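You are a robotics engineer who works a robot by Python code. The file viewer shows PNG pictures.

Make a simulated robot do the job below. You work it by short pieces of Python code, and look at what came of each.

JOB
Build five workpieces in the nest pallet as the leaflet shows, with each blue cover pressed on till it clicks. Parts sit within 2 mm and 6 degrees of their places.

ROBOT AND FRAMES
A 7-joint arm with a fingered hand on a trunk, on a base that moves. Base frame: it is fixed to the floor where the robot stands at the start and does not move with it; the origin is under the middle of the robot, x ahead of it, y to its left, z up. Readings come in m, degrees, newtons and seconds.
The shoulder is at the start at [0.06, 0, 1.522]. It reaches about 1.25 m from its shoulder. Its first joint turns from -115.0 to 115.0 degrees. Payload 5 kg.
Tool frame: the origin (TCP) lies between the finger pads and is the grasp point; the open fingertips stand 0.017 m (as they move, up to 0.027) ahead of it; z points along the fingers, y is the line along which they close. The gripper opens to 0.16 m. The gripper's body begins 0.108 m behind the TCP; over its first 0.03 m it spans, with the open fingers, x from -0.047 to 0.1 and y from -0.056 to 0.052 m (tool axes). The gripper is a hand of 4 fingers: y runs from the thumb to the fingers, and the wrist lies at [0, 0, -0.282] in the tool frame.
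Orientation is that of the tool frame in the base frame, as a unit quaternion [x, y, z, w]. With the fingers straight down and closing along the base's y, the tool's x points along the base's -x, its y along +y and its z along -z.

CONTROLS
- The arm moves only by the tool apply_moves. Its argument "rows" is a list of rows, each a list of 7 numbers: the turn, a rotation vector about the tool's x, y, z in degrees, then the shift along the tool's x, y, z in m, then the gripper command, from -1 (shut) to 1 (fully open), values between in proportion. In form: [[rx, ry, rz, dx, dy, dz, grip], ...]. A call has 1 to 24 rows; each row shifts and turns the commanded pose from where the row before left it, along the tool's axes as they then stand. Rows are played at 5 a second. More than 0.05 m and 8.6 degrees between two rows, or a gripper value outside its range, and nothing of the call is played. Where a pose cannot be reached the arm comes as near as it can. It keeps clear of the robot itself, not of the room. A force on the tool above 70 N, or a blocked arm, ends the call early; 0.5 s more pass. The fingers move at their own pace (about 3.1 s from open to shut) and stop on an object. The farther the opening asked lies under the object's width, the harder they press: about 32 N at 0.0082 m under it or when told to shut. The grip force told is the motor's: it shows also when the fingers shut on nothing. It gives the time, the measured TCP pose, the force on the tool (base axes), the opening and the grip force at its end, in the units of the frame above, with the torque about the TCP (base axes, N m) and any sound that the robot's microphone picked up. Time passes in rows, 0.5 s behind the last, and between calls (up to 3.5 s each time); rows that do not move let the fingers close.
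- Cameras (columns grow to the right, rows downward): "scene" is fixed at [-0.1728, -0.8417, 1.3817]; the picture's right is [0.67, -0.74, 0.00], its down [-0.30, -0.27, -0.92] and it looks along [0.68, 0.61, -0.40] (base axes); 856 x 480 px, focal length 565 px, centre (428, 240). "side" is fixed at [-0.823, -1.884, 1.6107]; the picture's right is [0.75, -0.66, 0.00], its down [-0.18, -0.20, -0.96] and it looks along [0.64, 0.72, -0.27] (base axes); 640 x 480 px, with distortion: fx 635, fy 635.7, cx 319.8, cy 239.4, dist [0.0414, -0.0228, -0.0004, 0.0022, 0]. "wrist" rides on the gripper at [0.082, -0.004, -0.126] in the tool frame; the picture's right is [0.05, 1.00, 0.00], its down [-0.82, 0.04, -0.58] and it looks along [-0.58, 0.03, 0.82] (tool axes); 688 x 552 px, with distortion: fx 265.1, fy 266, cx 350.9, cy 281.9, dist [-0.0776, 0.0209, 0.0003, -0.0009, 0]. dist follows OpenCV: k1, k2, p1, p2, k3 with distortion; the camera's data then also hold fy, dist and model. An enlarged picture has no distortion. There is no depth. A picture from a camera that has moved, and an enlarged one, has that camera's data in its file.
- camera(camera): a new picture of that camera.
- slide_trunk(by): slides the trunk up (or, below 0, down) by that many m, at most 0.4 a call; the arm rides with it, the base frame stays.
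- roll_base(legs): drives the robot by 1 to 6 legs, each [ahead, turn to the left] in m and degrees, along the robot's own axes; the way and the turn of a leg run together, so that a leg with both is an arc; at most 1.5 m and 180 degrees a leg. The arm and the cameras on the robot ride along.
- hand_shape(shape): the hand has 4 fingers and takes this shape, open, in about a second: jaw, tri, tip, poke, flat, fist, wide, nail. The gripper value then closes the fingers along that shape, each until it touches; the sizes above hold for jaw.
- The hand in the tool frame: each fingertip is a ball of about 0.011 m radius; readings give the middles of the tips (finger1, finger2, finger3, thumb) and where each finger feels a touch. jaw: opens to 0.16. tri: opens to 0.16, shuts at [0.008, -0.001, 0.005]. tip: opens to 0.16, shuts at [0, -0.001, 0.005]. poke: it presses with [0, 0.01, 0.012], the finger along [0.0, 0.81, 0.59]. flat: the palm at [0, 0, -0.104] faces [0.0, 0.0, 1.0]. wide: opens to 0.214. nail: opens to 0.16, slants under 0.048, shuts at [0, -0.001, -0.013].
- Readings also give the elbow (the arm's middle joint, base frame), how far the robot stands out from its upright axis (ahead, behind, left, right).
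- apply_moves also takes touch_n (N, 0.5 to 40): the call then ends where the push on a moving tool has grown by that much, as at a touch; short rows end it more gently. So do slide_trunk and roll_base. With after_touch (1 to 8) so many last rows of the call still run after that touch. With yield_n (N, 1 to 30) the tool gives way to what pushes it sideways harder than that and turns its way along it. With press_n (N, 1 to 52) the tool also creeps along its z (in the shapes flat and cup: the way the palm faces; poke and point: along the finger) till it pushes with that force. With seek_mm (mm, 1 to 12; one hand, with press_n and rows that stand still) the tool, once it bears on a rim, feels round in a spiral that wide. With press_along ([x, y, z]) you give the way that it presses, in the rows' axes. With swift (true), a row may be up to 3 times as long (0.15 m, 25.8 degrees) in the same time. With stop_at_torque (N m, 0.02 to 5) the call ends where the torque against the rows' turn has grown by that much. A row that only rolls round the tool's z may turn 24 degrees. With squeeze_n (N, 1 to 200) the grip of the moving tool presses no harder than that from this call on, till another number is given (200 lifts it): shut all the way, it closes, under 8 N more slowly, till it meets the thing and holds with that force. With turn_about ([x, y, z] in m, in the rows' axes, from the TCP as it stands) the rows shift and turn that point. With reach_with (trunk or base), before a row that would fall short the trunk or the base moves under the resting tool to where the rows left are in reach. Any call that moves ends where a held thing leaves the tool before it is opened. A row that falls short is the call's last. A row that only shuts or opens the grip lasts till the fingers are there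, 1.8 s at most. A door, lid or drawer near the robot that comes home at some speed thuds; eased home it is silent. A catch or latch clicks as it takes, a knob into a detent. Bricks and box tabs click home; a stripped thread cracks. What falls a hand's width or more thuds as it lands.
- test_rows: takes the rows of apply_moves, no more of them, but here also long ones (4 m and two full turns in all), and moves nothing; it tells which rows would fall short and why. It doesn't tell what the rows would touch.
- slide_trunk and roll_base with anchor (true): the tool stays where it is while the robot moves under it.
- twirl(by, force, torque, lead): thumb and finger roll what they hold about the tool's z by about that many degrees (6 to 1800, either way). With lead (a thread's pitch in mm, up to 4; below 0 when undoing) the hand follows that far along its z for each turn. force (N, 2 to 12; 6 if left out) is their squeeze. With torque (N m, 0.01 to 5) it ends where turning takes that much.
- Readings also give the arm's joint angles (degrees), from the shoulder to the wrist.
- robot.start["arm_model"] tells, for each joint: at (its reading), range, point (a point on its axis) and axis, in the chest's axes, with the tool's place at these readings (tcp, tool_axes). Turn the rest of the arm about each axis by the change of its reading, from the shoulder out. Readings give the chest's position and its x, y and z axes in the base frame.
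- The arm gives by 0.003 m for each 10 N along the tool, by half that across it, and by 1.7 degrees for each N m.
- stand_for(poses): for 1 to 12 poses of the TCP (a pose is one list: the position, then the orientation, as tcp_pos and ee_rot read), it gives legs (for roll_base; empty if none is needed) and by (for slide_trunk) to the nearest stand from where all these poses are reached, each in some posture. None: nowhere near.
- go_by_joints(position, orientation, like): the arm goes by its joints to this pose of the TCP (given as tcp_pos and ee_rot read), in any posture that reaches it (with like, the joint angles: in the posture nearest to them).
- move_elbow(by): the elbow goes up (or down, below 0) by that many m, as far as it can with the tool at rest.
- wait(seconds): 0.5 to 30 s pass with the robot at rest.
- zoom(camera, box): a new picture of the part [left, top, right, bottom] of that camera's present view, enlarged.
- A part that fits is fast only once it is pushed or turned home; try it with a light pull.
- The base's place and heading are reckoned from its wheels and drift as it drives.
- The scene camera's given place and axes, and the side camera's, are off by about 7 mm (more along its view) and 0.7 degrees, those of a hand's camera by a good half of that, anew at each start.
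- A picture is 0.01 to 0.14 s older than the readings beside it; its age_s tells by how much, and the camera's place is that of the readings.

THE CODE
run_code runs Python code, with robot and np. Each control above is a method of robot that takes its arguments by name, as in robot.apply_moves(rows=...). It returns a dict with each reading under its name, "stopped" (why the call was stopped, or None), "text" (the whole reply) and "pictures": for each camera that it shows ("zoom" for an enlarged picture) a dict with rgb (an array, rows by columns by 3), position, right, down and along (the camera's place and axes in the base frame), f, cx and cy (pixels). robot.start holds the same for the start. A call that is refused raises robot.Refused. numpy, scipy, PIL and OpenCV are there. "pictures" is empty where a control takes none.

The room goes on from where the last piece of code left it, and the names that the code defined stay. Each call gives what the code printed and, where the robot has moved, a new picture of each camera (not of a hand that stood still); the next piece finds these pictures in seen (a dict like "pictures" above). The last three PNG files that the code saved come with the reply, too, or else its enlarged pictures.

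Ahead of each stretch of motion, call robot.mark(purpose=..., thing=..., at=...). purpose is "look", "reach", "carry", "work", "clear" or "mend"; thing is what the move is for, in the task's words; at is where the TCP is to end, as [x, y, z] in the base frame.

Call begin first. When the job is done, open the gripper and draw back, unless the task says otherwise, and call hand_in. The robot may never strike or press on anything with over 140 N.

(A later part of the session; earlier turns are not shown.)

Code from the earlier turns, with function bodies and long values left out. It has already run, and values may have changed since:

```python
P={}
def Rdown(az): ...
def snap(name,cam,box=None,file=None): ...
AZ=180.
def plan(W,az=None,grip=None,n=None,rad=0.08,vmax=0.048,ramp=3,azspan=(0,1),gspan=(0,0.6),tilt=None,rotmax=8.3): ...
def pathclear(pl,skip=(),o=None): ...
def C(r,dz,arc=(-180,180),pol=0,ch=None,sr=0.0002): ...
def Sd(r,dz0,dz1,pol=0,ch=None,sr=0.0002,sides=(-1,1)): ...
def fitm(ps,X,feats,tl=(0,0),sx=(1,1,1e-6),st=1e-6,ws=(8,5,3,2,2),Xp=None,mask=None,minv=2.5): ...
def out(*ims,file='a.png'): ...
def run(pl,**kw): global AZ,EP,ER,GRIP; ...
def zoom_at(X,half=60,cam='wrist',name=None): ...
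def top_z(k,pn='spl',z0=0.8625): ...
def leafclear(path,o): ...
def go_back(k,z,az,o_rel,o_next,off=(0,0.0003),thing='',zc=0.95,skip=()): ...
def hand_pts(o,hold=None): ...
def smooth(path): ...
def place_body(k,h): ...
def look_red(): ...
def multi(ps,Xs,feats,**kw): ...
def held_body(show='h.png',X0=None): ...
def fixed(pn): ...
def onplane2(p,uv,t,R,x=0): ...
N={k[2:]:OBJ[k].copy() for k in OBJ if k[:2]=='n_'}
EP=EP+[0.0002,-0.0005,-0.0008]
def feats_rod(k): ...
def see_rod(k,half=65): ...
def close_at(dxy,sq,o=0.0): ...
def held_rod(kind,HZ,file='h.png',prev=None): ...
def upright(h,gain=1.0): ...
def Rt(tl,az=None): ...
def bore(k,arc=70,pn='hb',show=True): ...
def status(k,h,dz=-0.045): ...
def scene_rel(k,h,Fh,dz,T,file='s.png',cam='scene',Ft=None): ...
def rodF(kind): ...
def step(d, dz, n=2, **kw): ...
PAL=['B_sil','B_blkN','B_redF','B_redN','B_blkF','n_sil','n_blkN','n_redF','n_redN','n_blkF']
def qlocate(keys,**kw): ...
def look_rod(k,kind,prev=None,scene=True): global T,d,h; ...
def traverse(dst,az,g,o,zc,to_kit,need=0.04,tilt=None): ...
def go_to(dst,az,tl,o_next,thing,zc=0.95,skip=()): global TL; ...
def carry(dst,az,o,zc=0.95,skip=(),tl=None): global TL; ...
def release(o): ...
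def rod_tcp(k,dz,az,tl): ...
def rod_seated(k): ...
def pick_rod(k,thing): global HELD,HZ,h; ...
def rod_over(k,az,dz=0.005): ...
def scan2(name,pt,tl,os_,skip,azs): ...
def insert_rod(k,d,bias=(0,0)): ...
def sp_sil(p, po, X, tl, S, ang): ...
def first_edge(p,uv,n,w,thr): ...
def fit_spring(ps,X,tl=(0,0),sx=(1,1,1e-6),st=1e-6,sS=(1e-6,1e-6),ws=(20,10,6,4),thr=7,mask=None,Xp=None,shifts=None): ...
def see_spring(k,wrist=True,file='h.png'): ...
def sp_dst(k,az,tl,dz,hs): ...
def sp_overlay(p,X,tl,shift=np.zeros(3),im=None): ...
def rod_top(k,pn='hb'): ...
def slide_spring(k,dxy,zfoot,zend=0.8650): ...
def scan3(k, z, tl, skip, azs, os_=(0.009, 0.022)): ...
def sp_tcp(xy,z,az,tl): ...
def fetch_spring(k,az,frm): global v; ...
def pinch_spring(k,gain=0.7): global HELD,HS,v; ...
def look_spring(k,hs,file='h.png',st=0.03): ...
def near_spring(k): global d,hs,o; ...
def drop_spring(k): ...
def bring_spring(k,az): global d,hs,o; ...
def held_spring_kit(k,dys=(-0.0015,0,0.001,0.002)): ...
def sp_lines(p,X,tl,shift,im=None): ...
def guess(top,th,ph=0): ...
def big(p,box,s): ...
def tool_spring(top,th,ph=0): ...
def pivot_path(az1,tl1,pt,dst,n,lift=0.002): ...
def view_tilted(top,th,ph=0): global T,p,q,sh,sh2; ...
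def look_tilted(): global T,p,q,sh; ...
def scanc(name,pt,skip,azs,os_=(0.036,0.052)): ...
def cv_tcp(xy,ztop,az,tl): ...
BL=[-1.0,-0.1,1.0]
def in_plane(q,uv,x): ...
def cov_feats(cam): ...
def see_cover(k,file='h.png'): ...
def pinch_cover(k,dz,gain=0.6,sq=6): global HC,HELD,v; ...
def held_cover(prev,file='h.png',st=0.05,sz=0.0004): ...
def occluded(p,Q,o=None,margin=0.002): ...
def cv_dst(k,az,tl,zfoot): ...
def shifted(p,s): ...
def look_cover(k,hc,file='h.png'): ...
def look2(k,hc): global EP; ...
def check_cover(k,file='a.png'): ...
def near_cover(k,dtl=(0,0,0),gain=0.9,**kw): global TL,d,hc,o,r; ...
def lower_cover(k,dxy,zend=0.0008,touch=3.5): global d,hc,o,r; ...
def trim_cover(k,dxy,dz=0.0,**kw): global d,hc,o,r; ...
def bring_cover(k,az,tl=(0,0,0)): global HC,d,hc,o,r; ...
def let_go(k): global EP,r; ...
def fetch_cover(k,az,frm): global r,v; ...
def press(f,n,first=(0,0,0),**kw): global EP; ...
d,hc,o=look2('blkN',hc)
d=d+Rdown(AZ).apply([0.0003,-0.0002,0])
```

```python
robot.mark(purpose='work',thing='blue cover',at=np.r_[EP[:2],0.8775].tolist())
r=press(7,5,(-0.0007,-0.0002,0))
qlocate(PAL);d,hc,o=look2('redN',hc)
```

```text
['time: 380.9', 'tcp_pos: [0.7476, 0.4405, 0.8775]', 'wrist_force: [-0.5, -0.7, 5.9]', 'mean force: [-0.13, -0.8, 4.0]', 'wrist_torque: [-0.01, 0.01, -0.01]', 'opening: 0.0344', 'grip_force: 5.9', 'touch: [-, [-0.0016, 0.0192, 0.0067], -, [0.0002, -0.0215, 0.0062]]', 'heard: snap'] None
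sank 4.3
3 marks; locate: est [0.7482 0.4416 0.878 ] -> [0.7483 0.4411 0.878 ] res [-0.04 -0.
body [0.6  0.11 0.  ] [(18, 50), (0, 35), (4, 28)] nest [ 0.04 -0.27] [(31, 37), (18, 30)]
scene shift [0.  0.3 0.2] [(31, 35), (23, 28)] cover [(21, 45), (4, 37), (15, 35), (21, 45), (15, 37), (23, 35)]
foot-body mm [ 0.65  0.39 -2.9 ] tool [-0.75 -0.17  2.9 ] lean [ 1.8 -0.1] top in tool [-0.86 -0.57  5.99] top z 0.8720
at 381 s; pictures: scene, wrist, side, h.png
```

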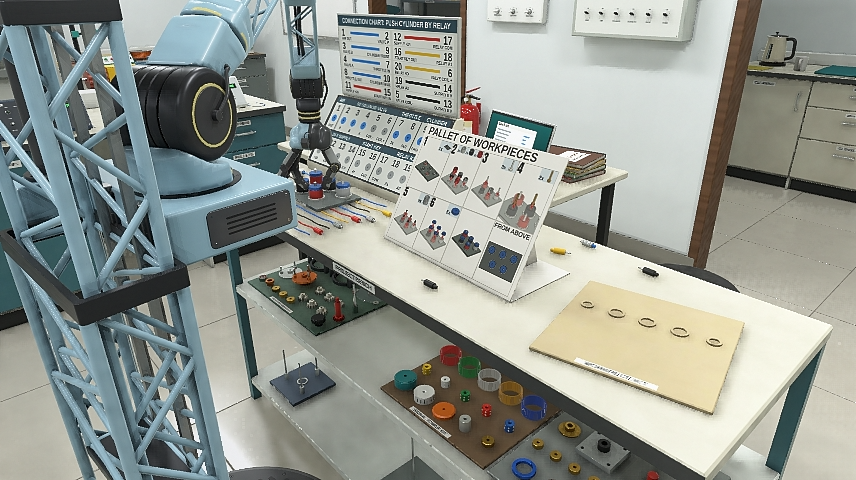

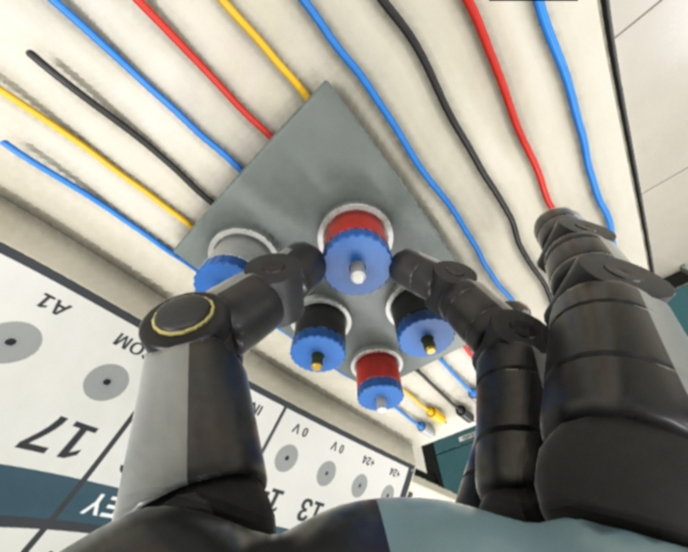

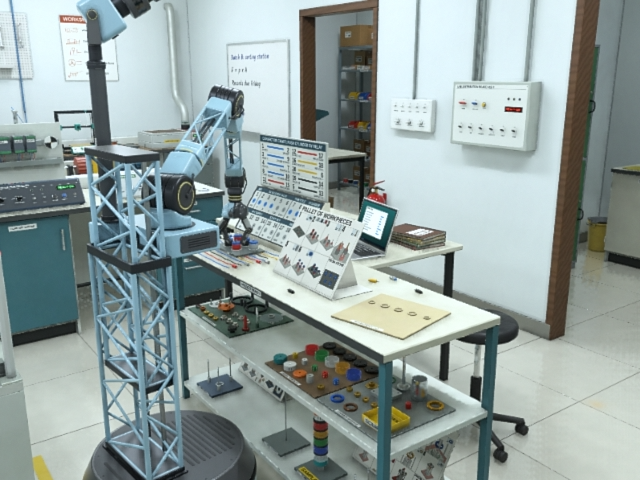

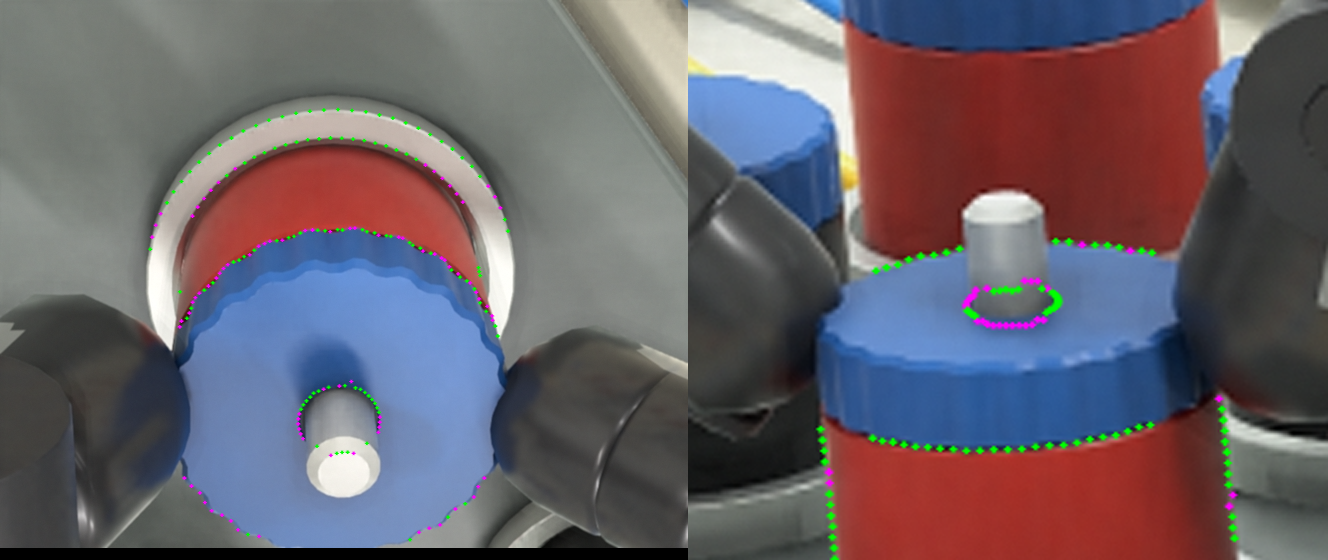

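```python
let_go('redN')
dst=np.array([0.64,0.40,1.03])
pl=plan([EP+[0,0,0.08],dst],grip=1.0,rad=0.05,vmax=0.035,ramp=3,gspan=(0.4,1.0),tilt=[0,0,0])
print(len(pl[0]),pathclear(pl,['B_redN','R_redN']),[np.round(p_[2],3) for p_,_,_ in pl[0]],[round(g_,2) for _,_,g_ in pl[0]])
robot.mark(purpose='clear',thing='blue cover',at=dst.tolist())
pl=(pl[0]+[pl[0][-1]],pl[1])
r=run(pl);TL=np.zeros(3)
```

```text
2 rows e [-0.2 -0.1 -2.7] stop: None t 382.6 est [0.7483 0.4411 0.8803] read [0.7482 0.4411 0.8778] rot [ 0.24 -0.04  0.2 ] F [0.1, 0.6, 0.5] T [-0.03, -0.03, 0.03] open 0.0489 0.0 q [-25.9, 51.2, 17.1, 95.1, -20.7, 36.9, -76.0]
redN X [748.91 441.44 872.35] tilt [ 1.4 -0.9] dr [ 0.    0.01  0.01 -0.04  0.02] sd [0.23 0.32 0.14] [0.2 0.2] [(29, 35), (34, 35), (27, 28), (22, 28), (27, 28)]
9 ((np.float64(10.9), 'B_sil'), None) [np.float64(0.884), np.float64(0.901), np.float64(0.93), np.float64(0.961), np.float64(0.984), np.float64(1.003), np.float64(1.018), np.float64(1.027), np.float64(1.03)] [np.float64(-0.39), np.float64(-0.39), np.float64(-0.39), np.float64(-0.28), np.float64(-0.03), np.float64(0.23), np.float64(0.49), np.float64(0.74), np.float64(1.0)]
10 rows e [-2.6  2.3  0.2] stop: None t 385.1 est [0.6383 0.4015 1.0302] read [0.6374 0.4023 1.0302] rot [0.36 0.01 0.3 ] F [0.4, 0.2, 0.1] T [-0.04, -0.03, 0.03] open 0.0978 0.0 q [-24.5, 29.9, 22.1, 112.4, -17.2, 40.8, -72.7]
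at 385 s; pictures: scene, wrist, side, a.png
```

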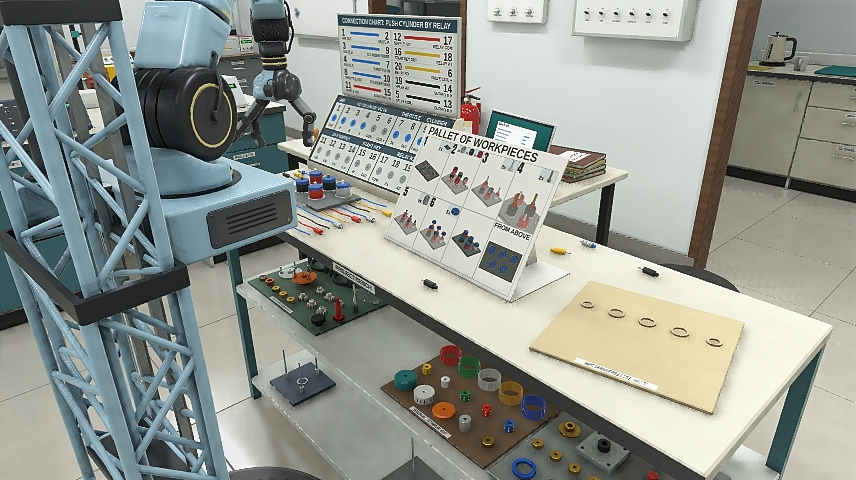

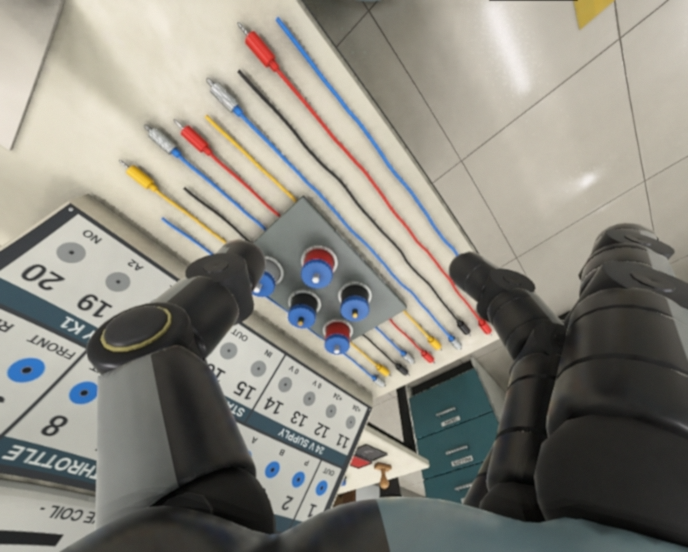

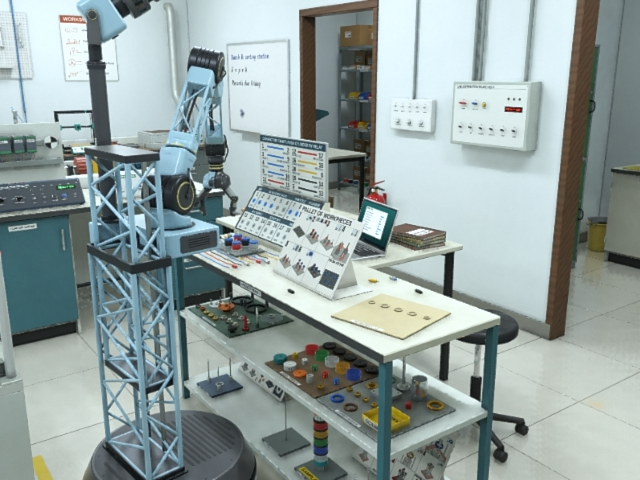

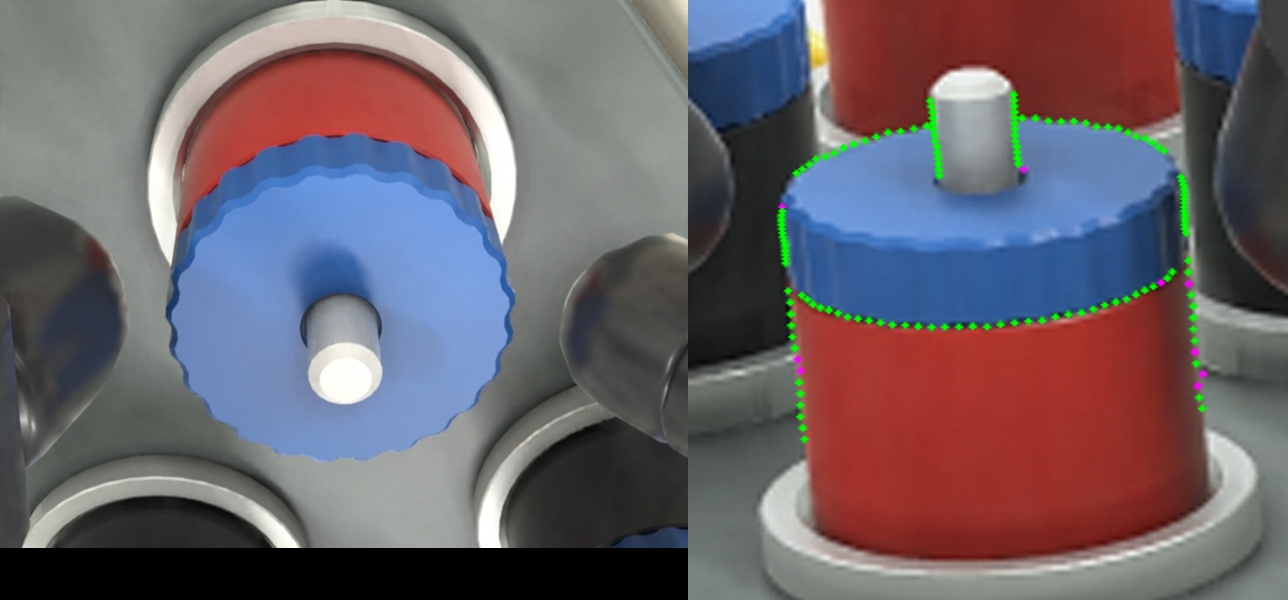

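```python
for k in N:
    q=P[zoom_at(np.r_[N[k],0.862],30,'scene')]
    F=[C(0.0198,-0.0005,(110,250),1,BL,sr=0.00005),C(0.0198,-0.0082,(-70,70),1,BL,sr=0.00005),Sd(0.01993,-0.001,-0.007,sr=0.00005),Sd(0.02,-0.010,-0.026,sr=0.00005),Sd(0.00395,0.001,0.009,sr=0.00005)]
    o=fitm(q,np.r_[N[k],0.8722],F,sx=(0.0006,0.0006,0.003),st=0.02,ws=(6,5,4,4),minv=1.5)
    print(k,'offset from nest mm',np.round((o['X'][:2]-N[k])*1000,1),'top z',round(o['X'][2],4),'tilt',np.round(np.degrees(o['tl']),1))
a=snap('fin','scene',[282,158,372,215]);b=snap('finw','wrist',[235,215,405,365])
out(a['rgb'],b['rgb'],file='a.png')
c=snap('lf','scene',[380,150,570,305]);out(c['rgb'],file='b.png')
s0=robot.start['pictures']['scene']['rgb'];s1=snap('sc','scene')['rgb'];out(s0,s1,file='c.png')
```

```text
redF offset from nest mm [0.1 0. ] top z 0.8725 tilt [ 1.1 -0.8]
blkF offset from nest mm [0. 0.] top z 0.8725 tilt [ 1.2 -0.9]
sil offset from nest mm [ 0.1 -0.1] top z 0.8725 tilt [ 1.3 -0.5]
blkN offset from nest mm [ 0.5 -0.2] top z 0.8724 tilt [ 1.1 -1. ]
redN offset from nest mm [ 0. -0.] top z 0.8724 tilt [ 1.3 -1. ]
at 386 s; pictures: a.png, b.png, c.png
```

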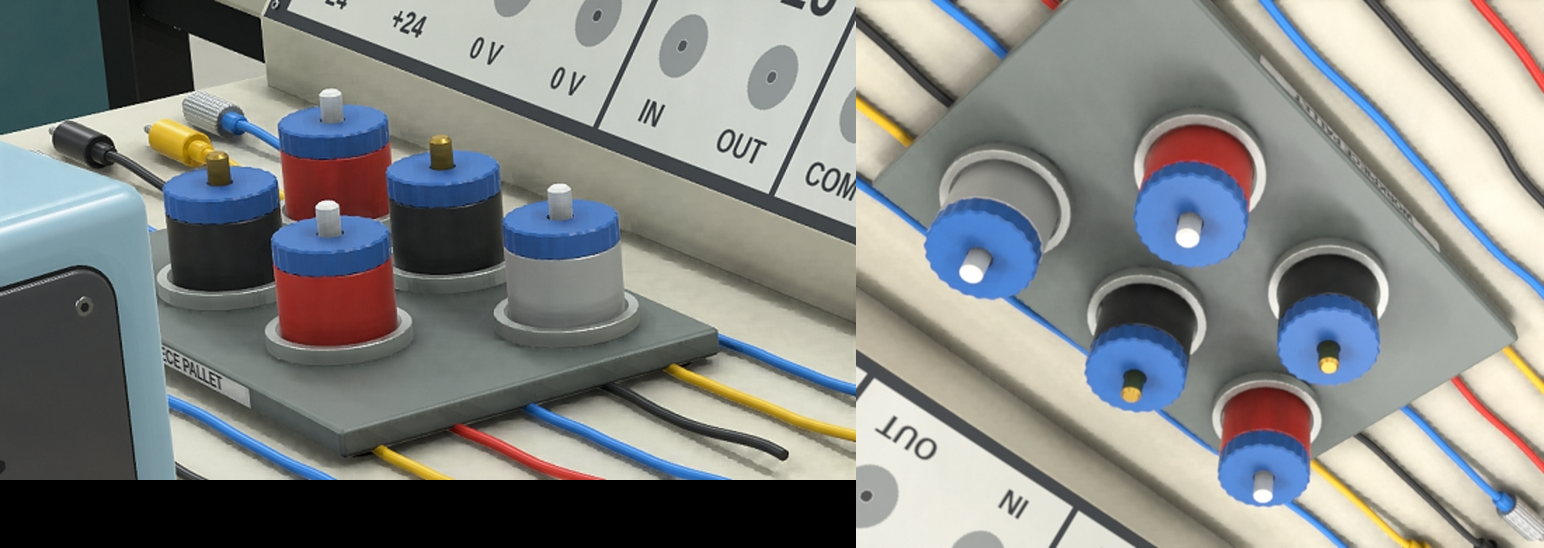

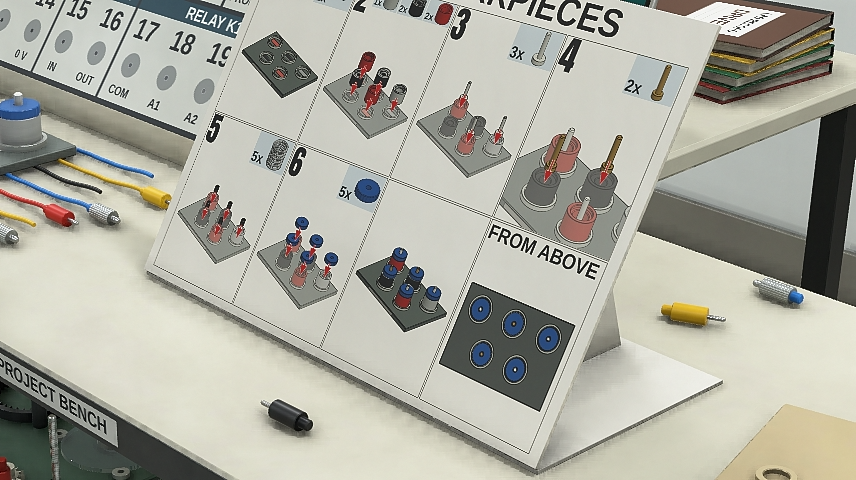

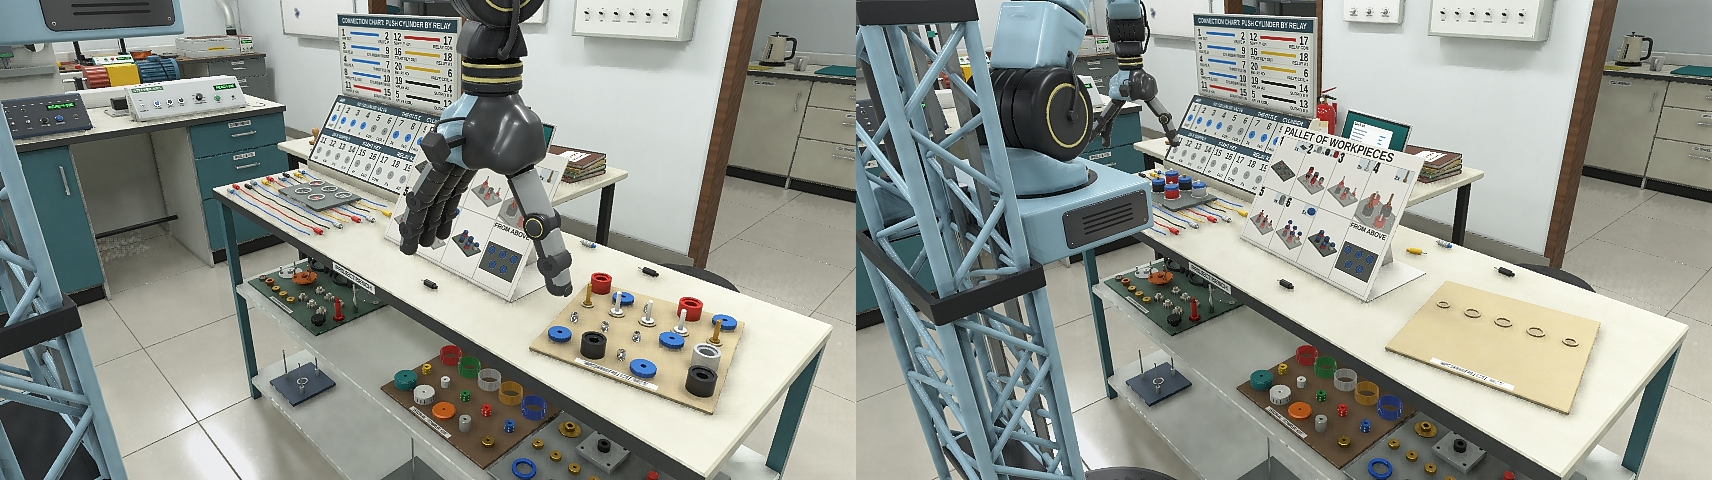

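Request:
hand_in()

```text
Handed in.
```

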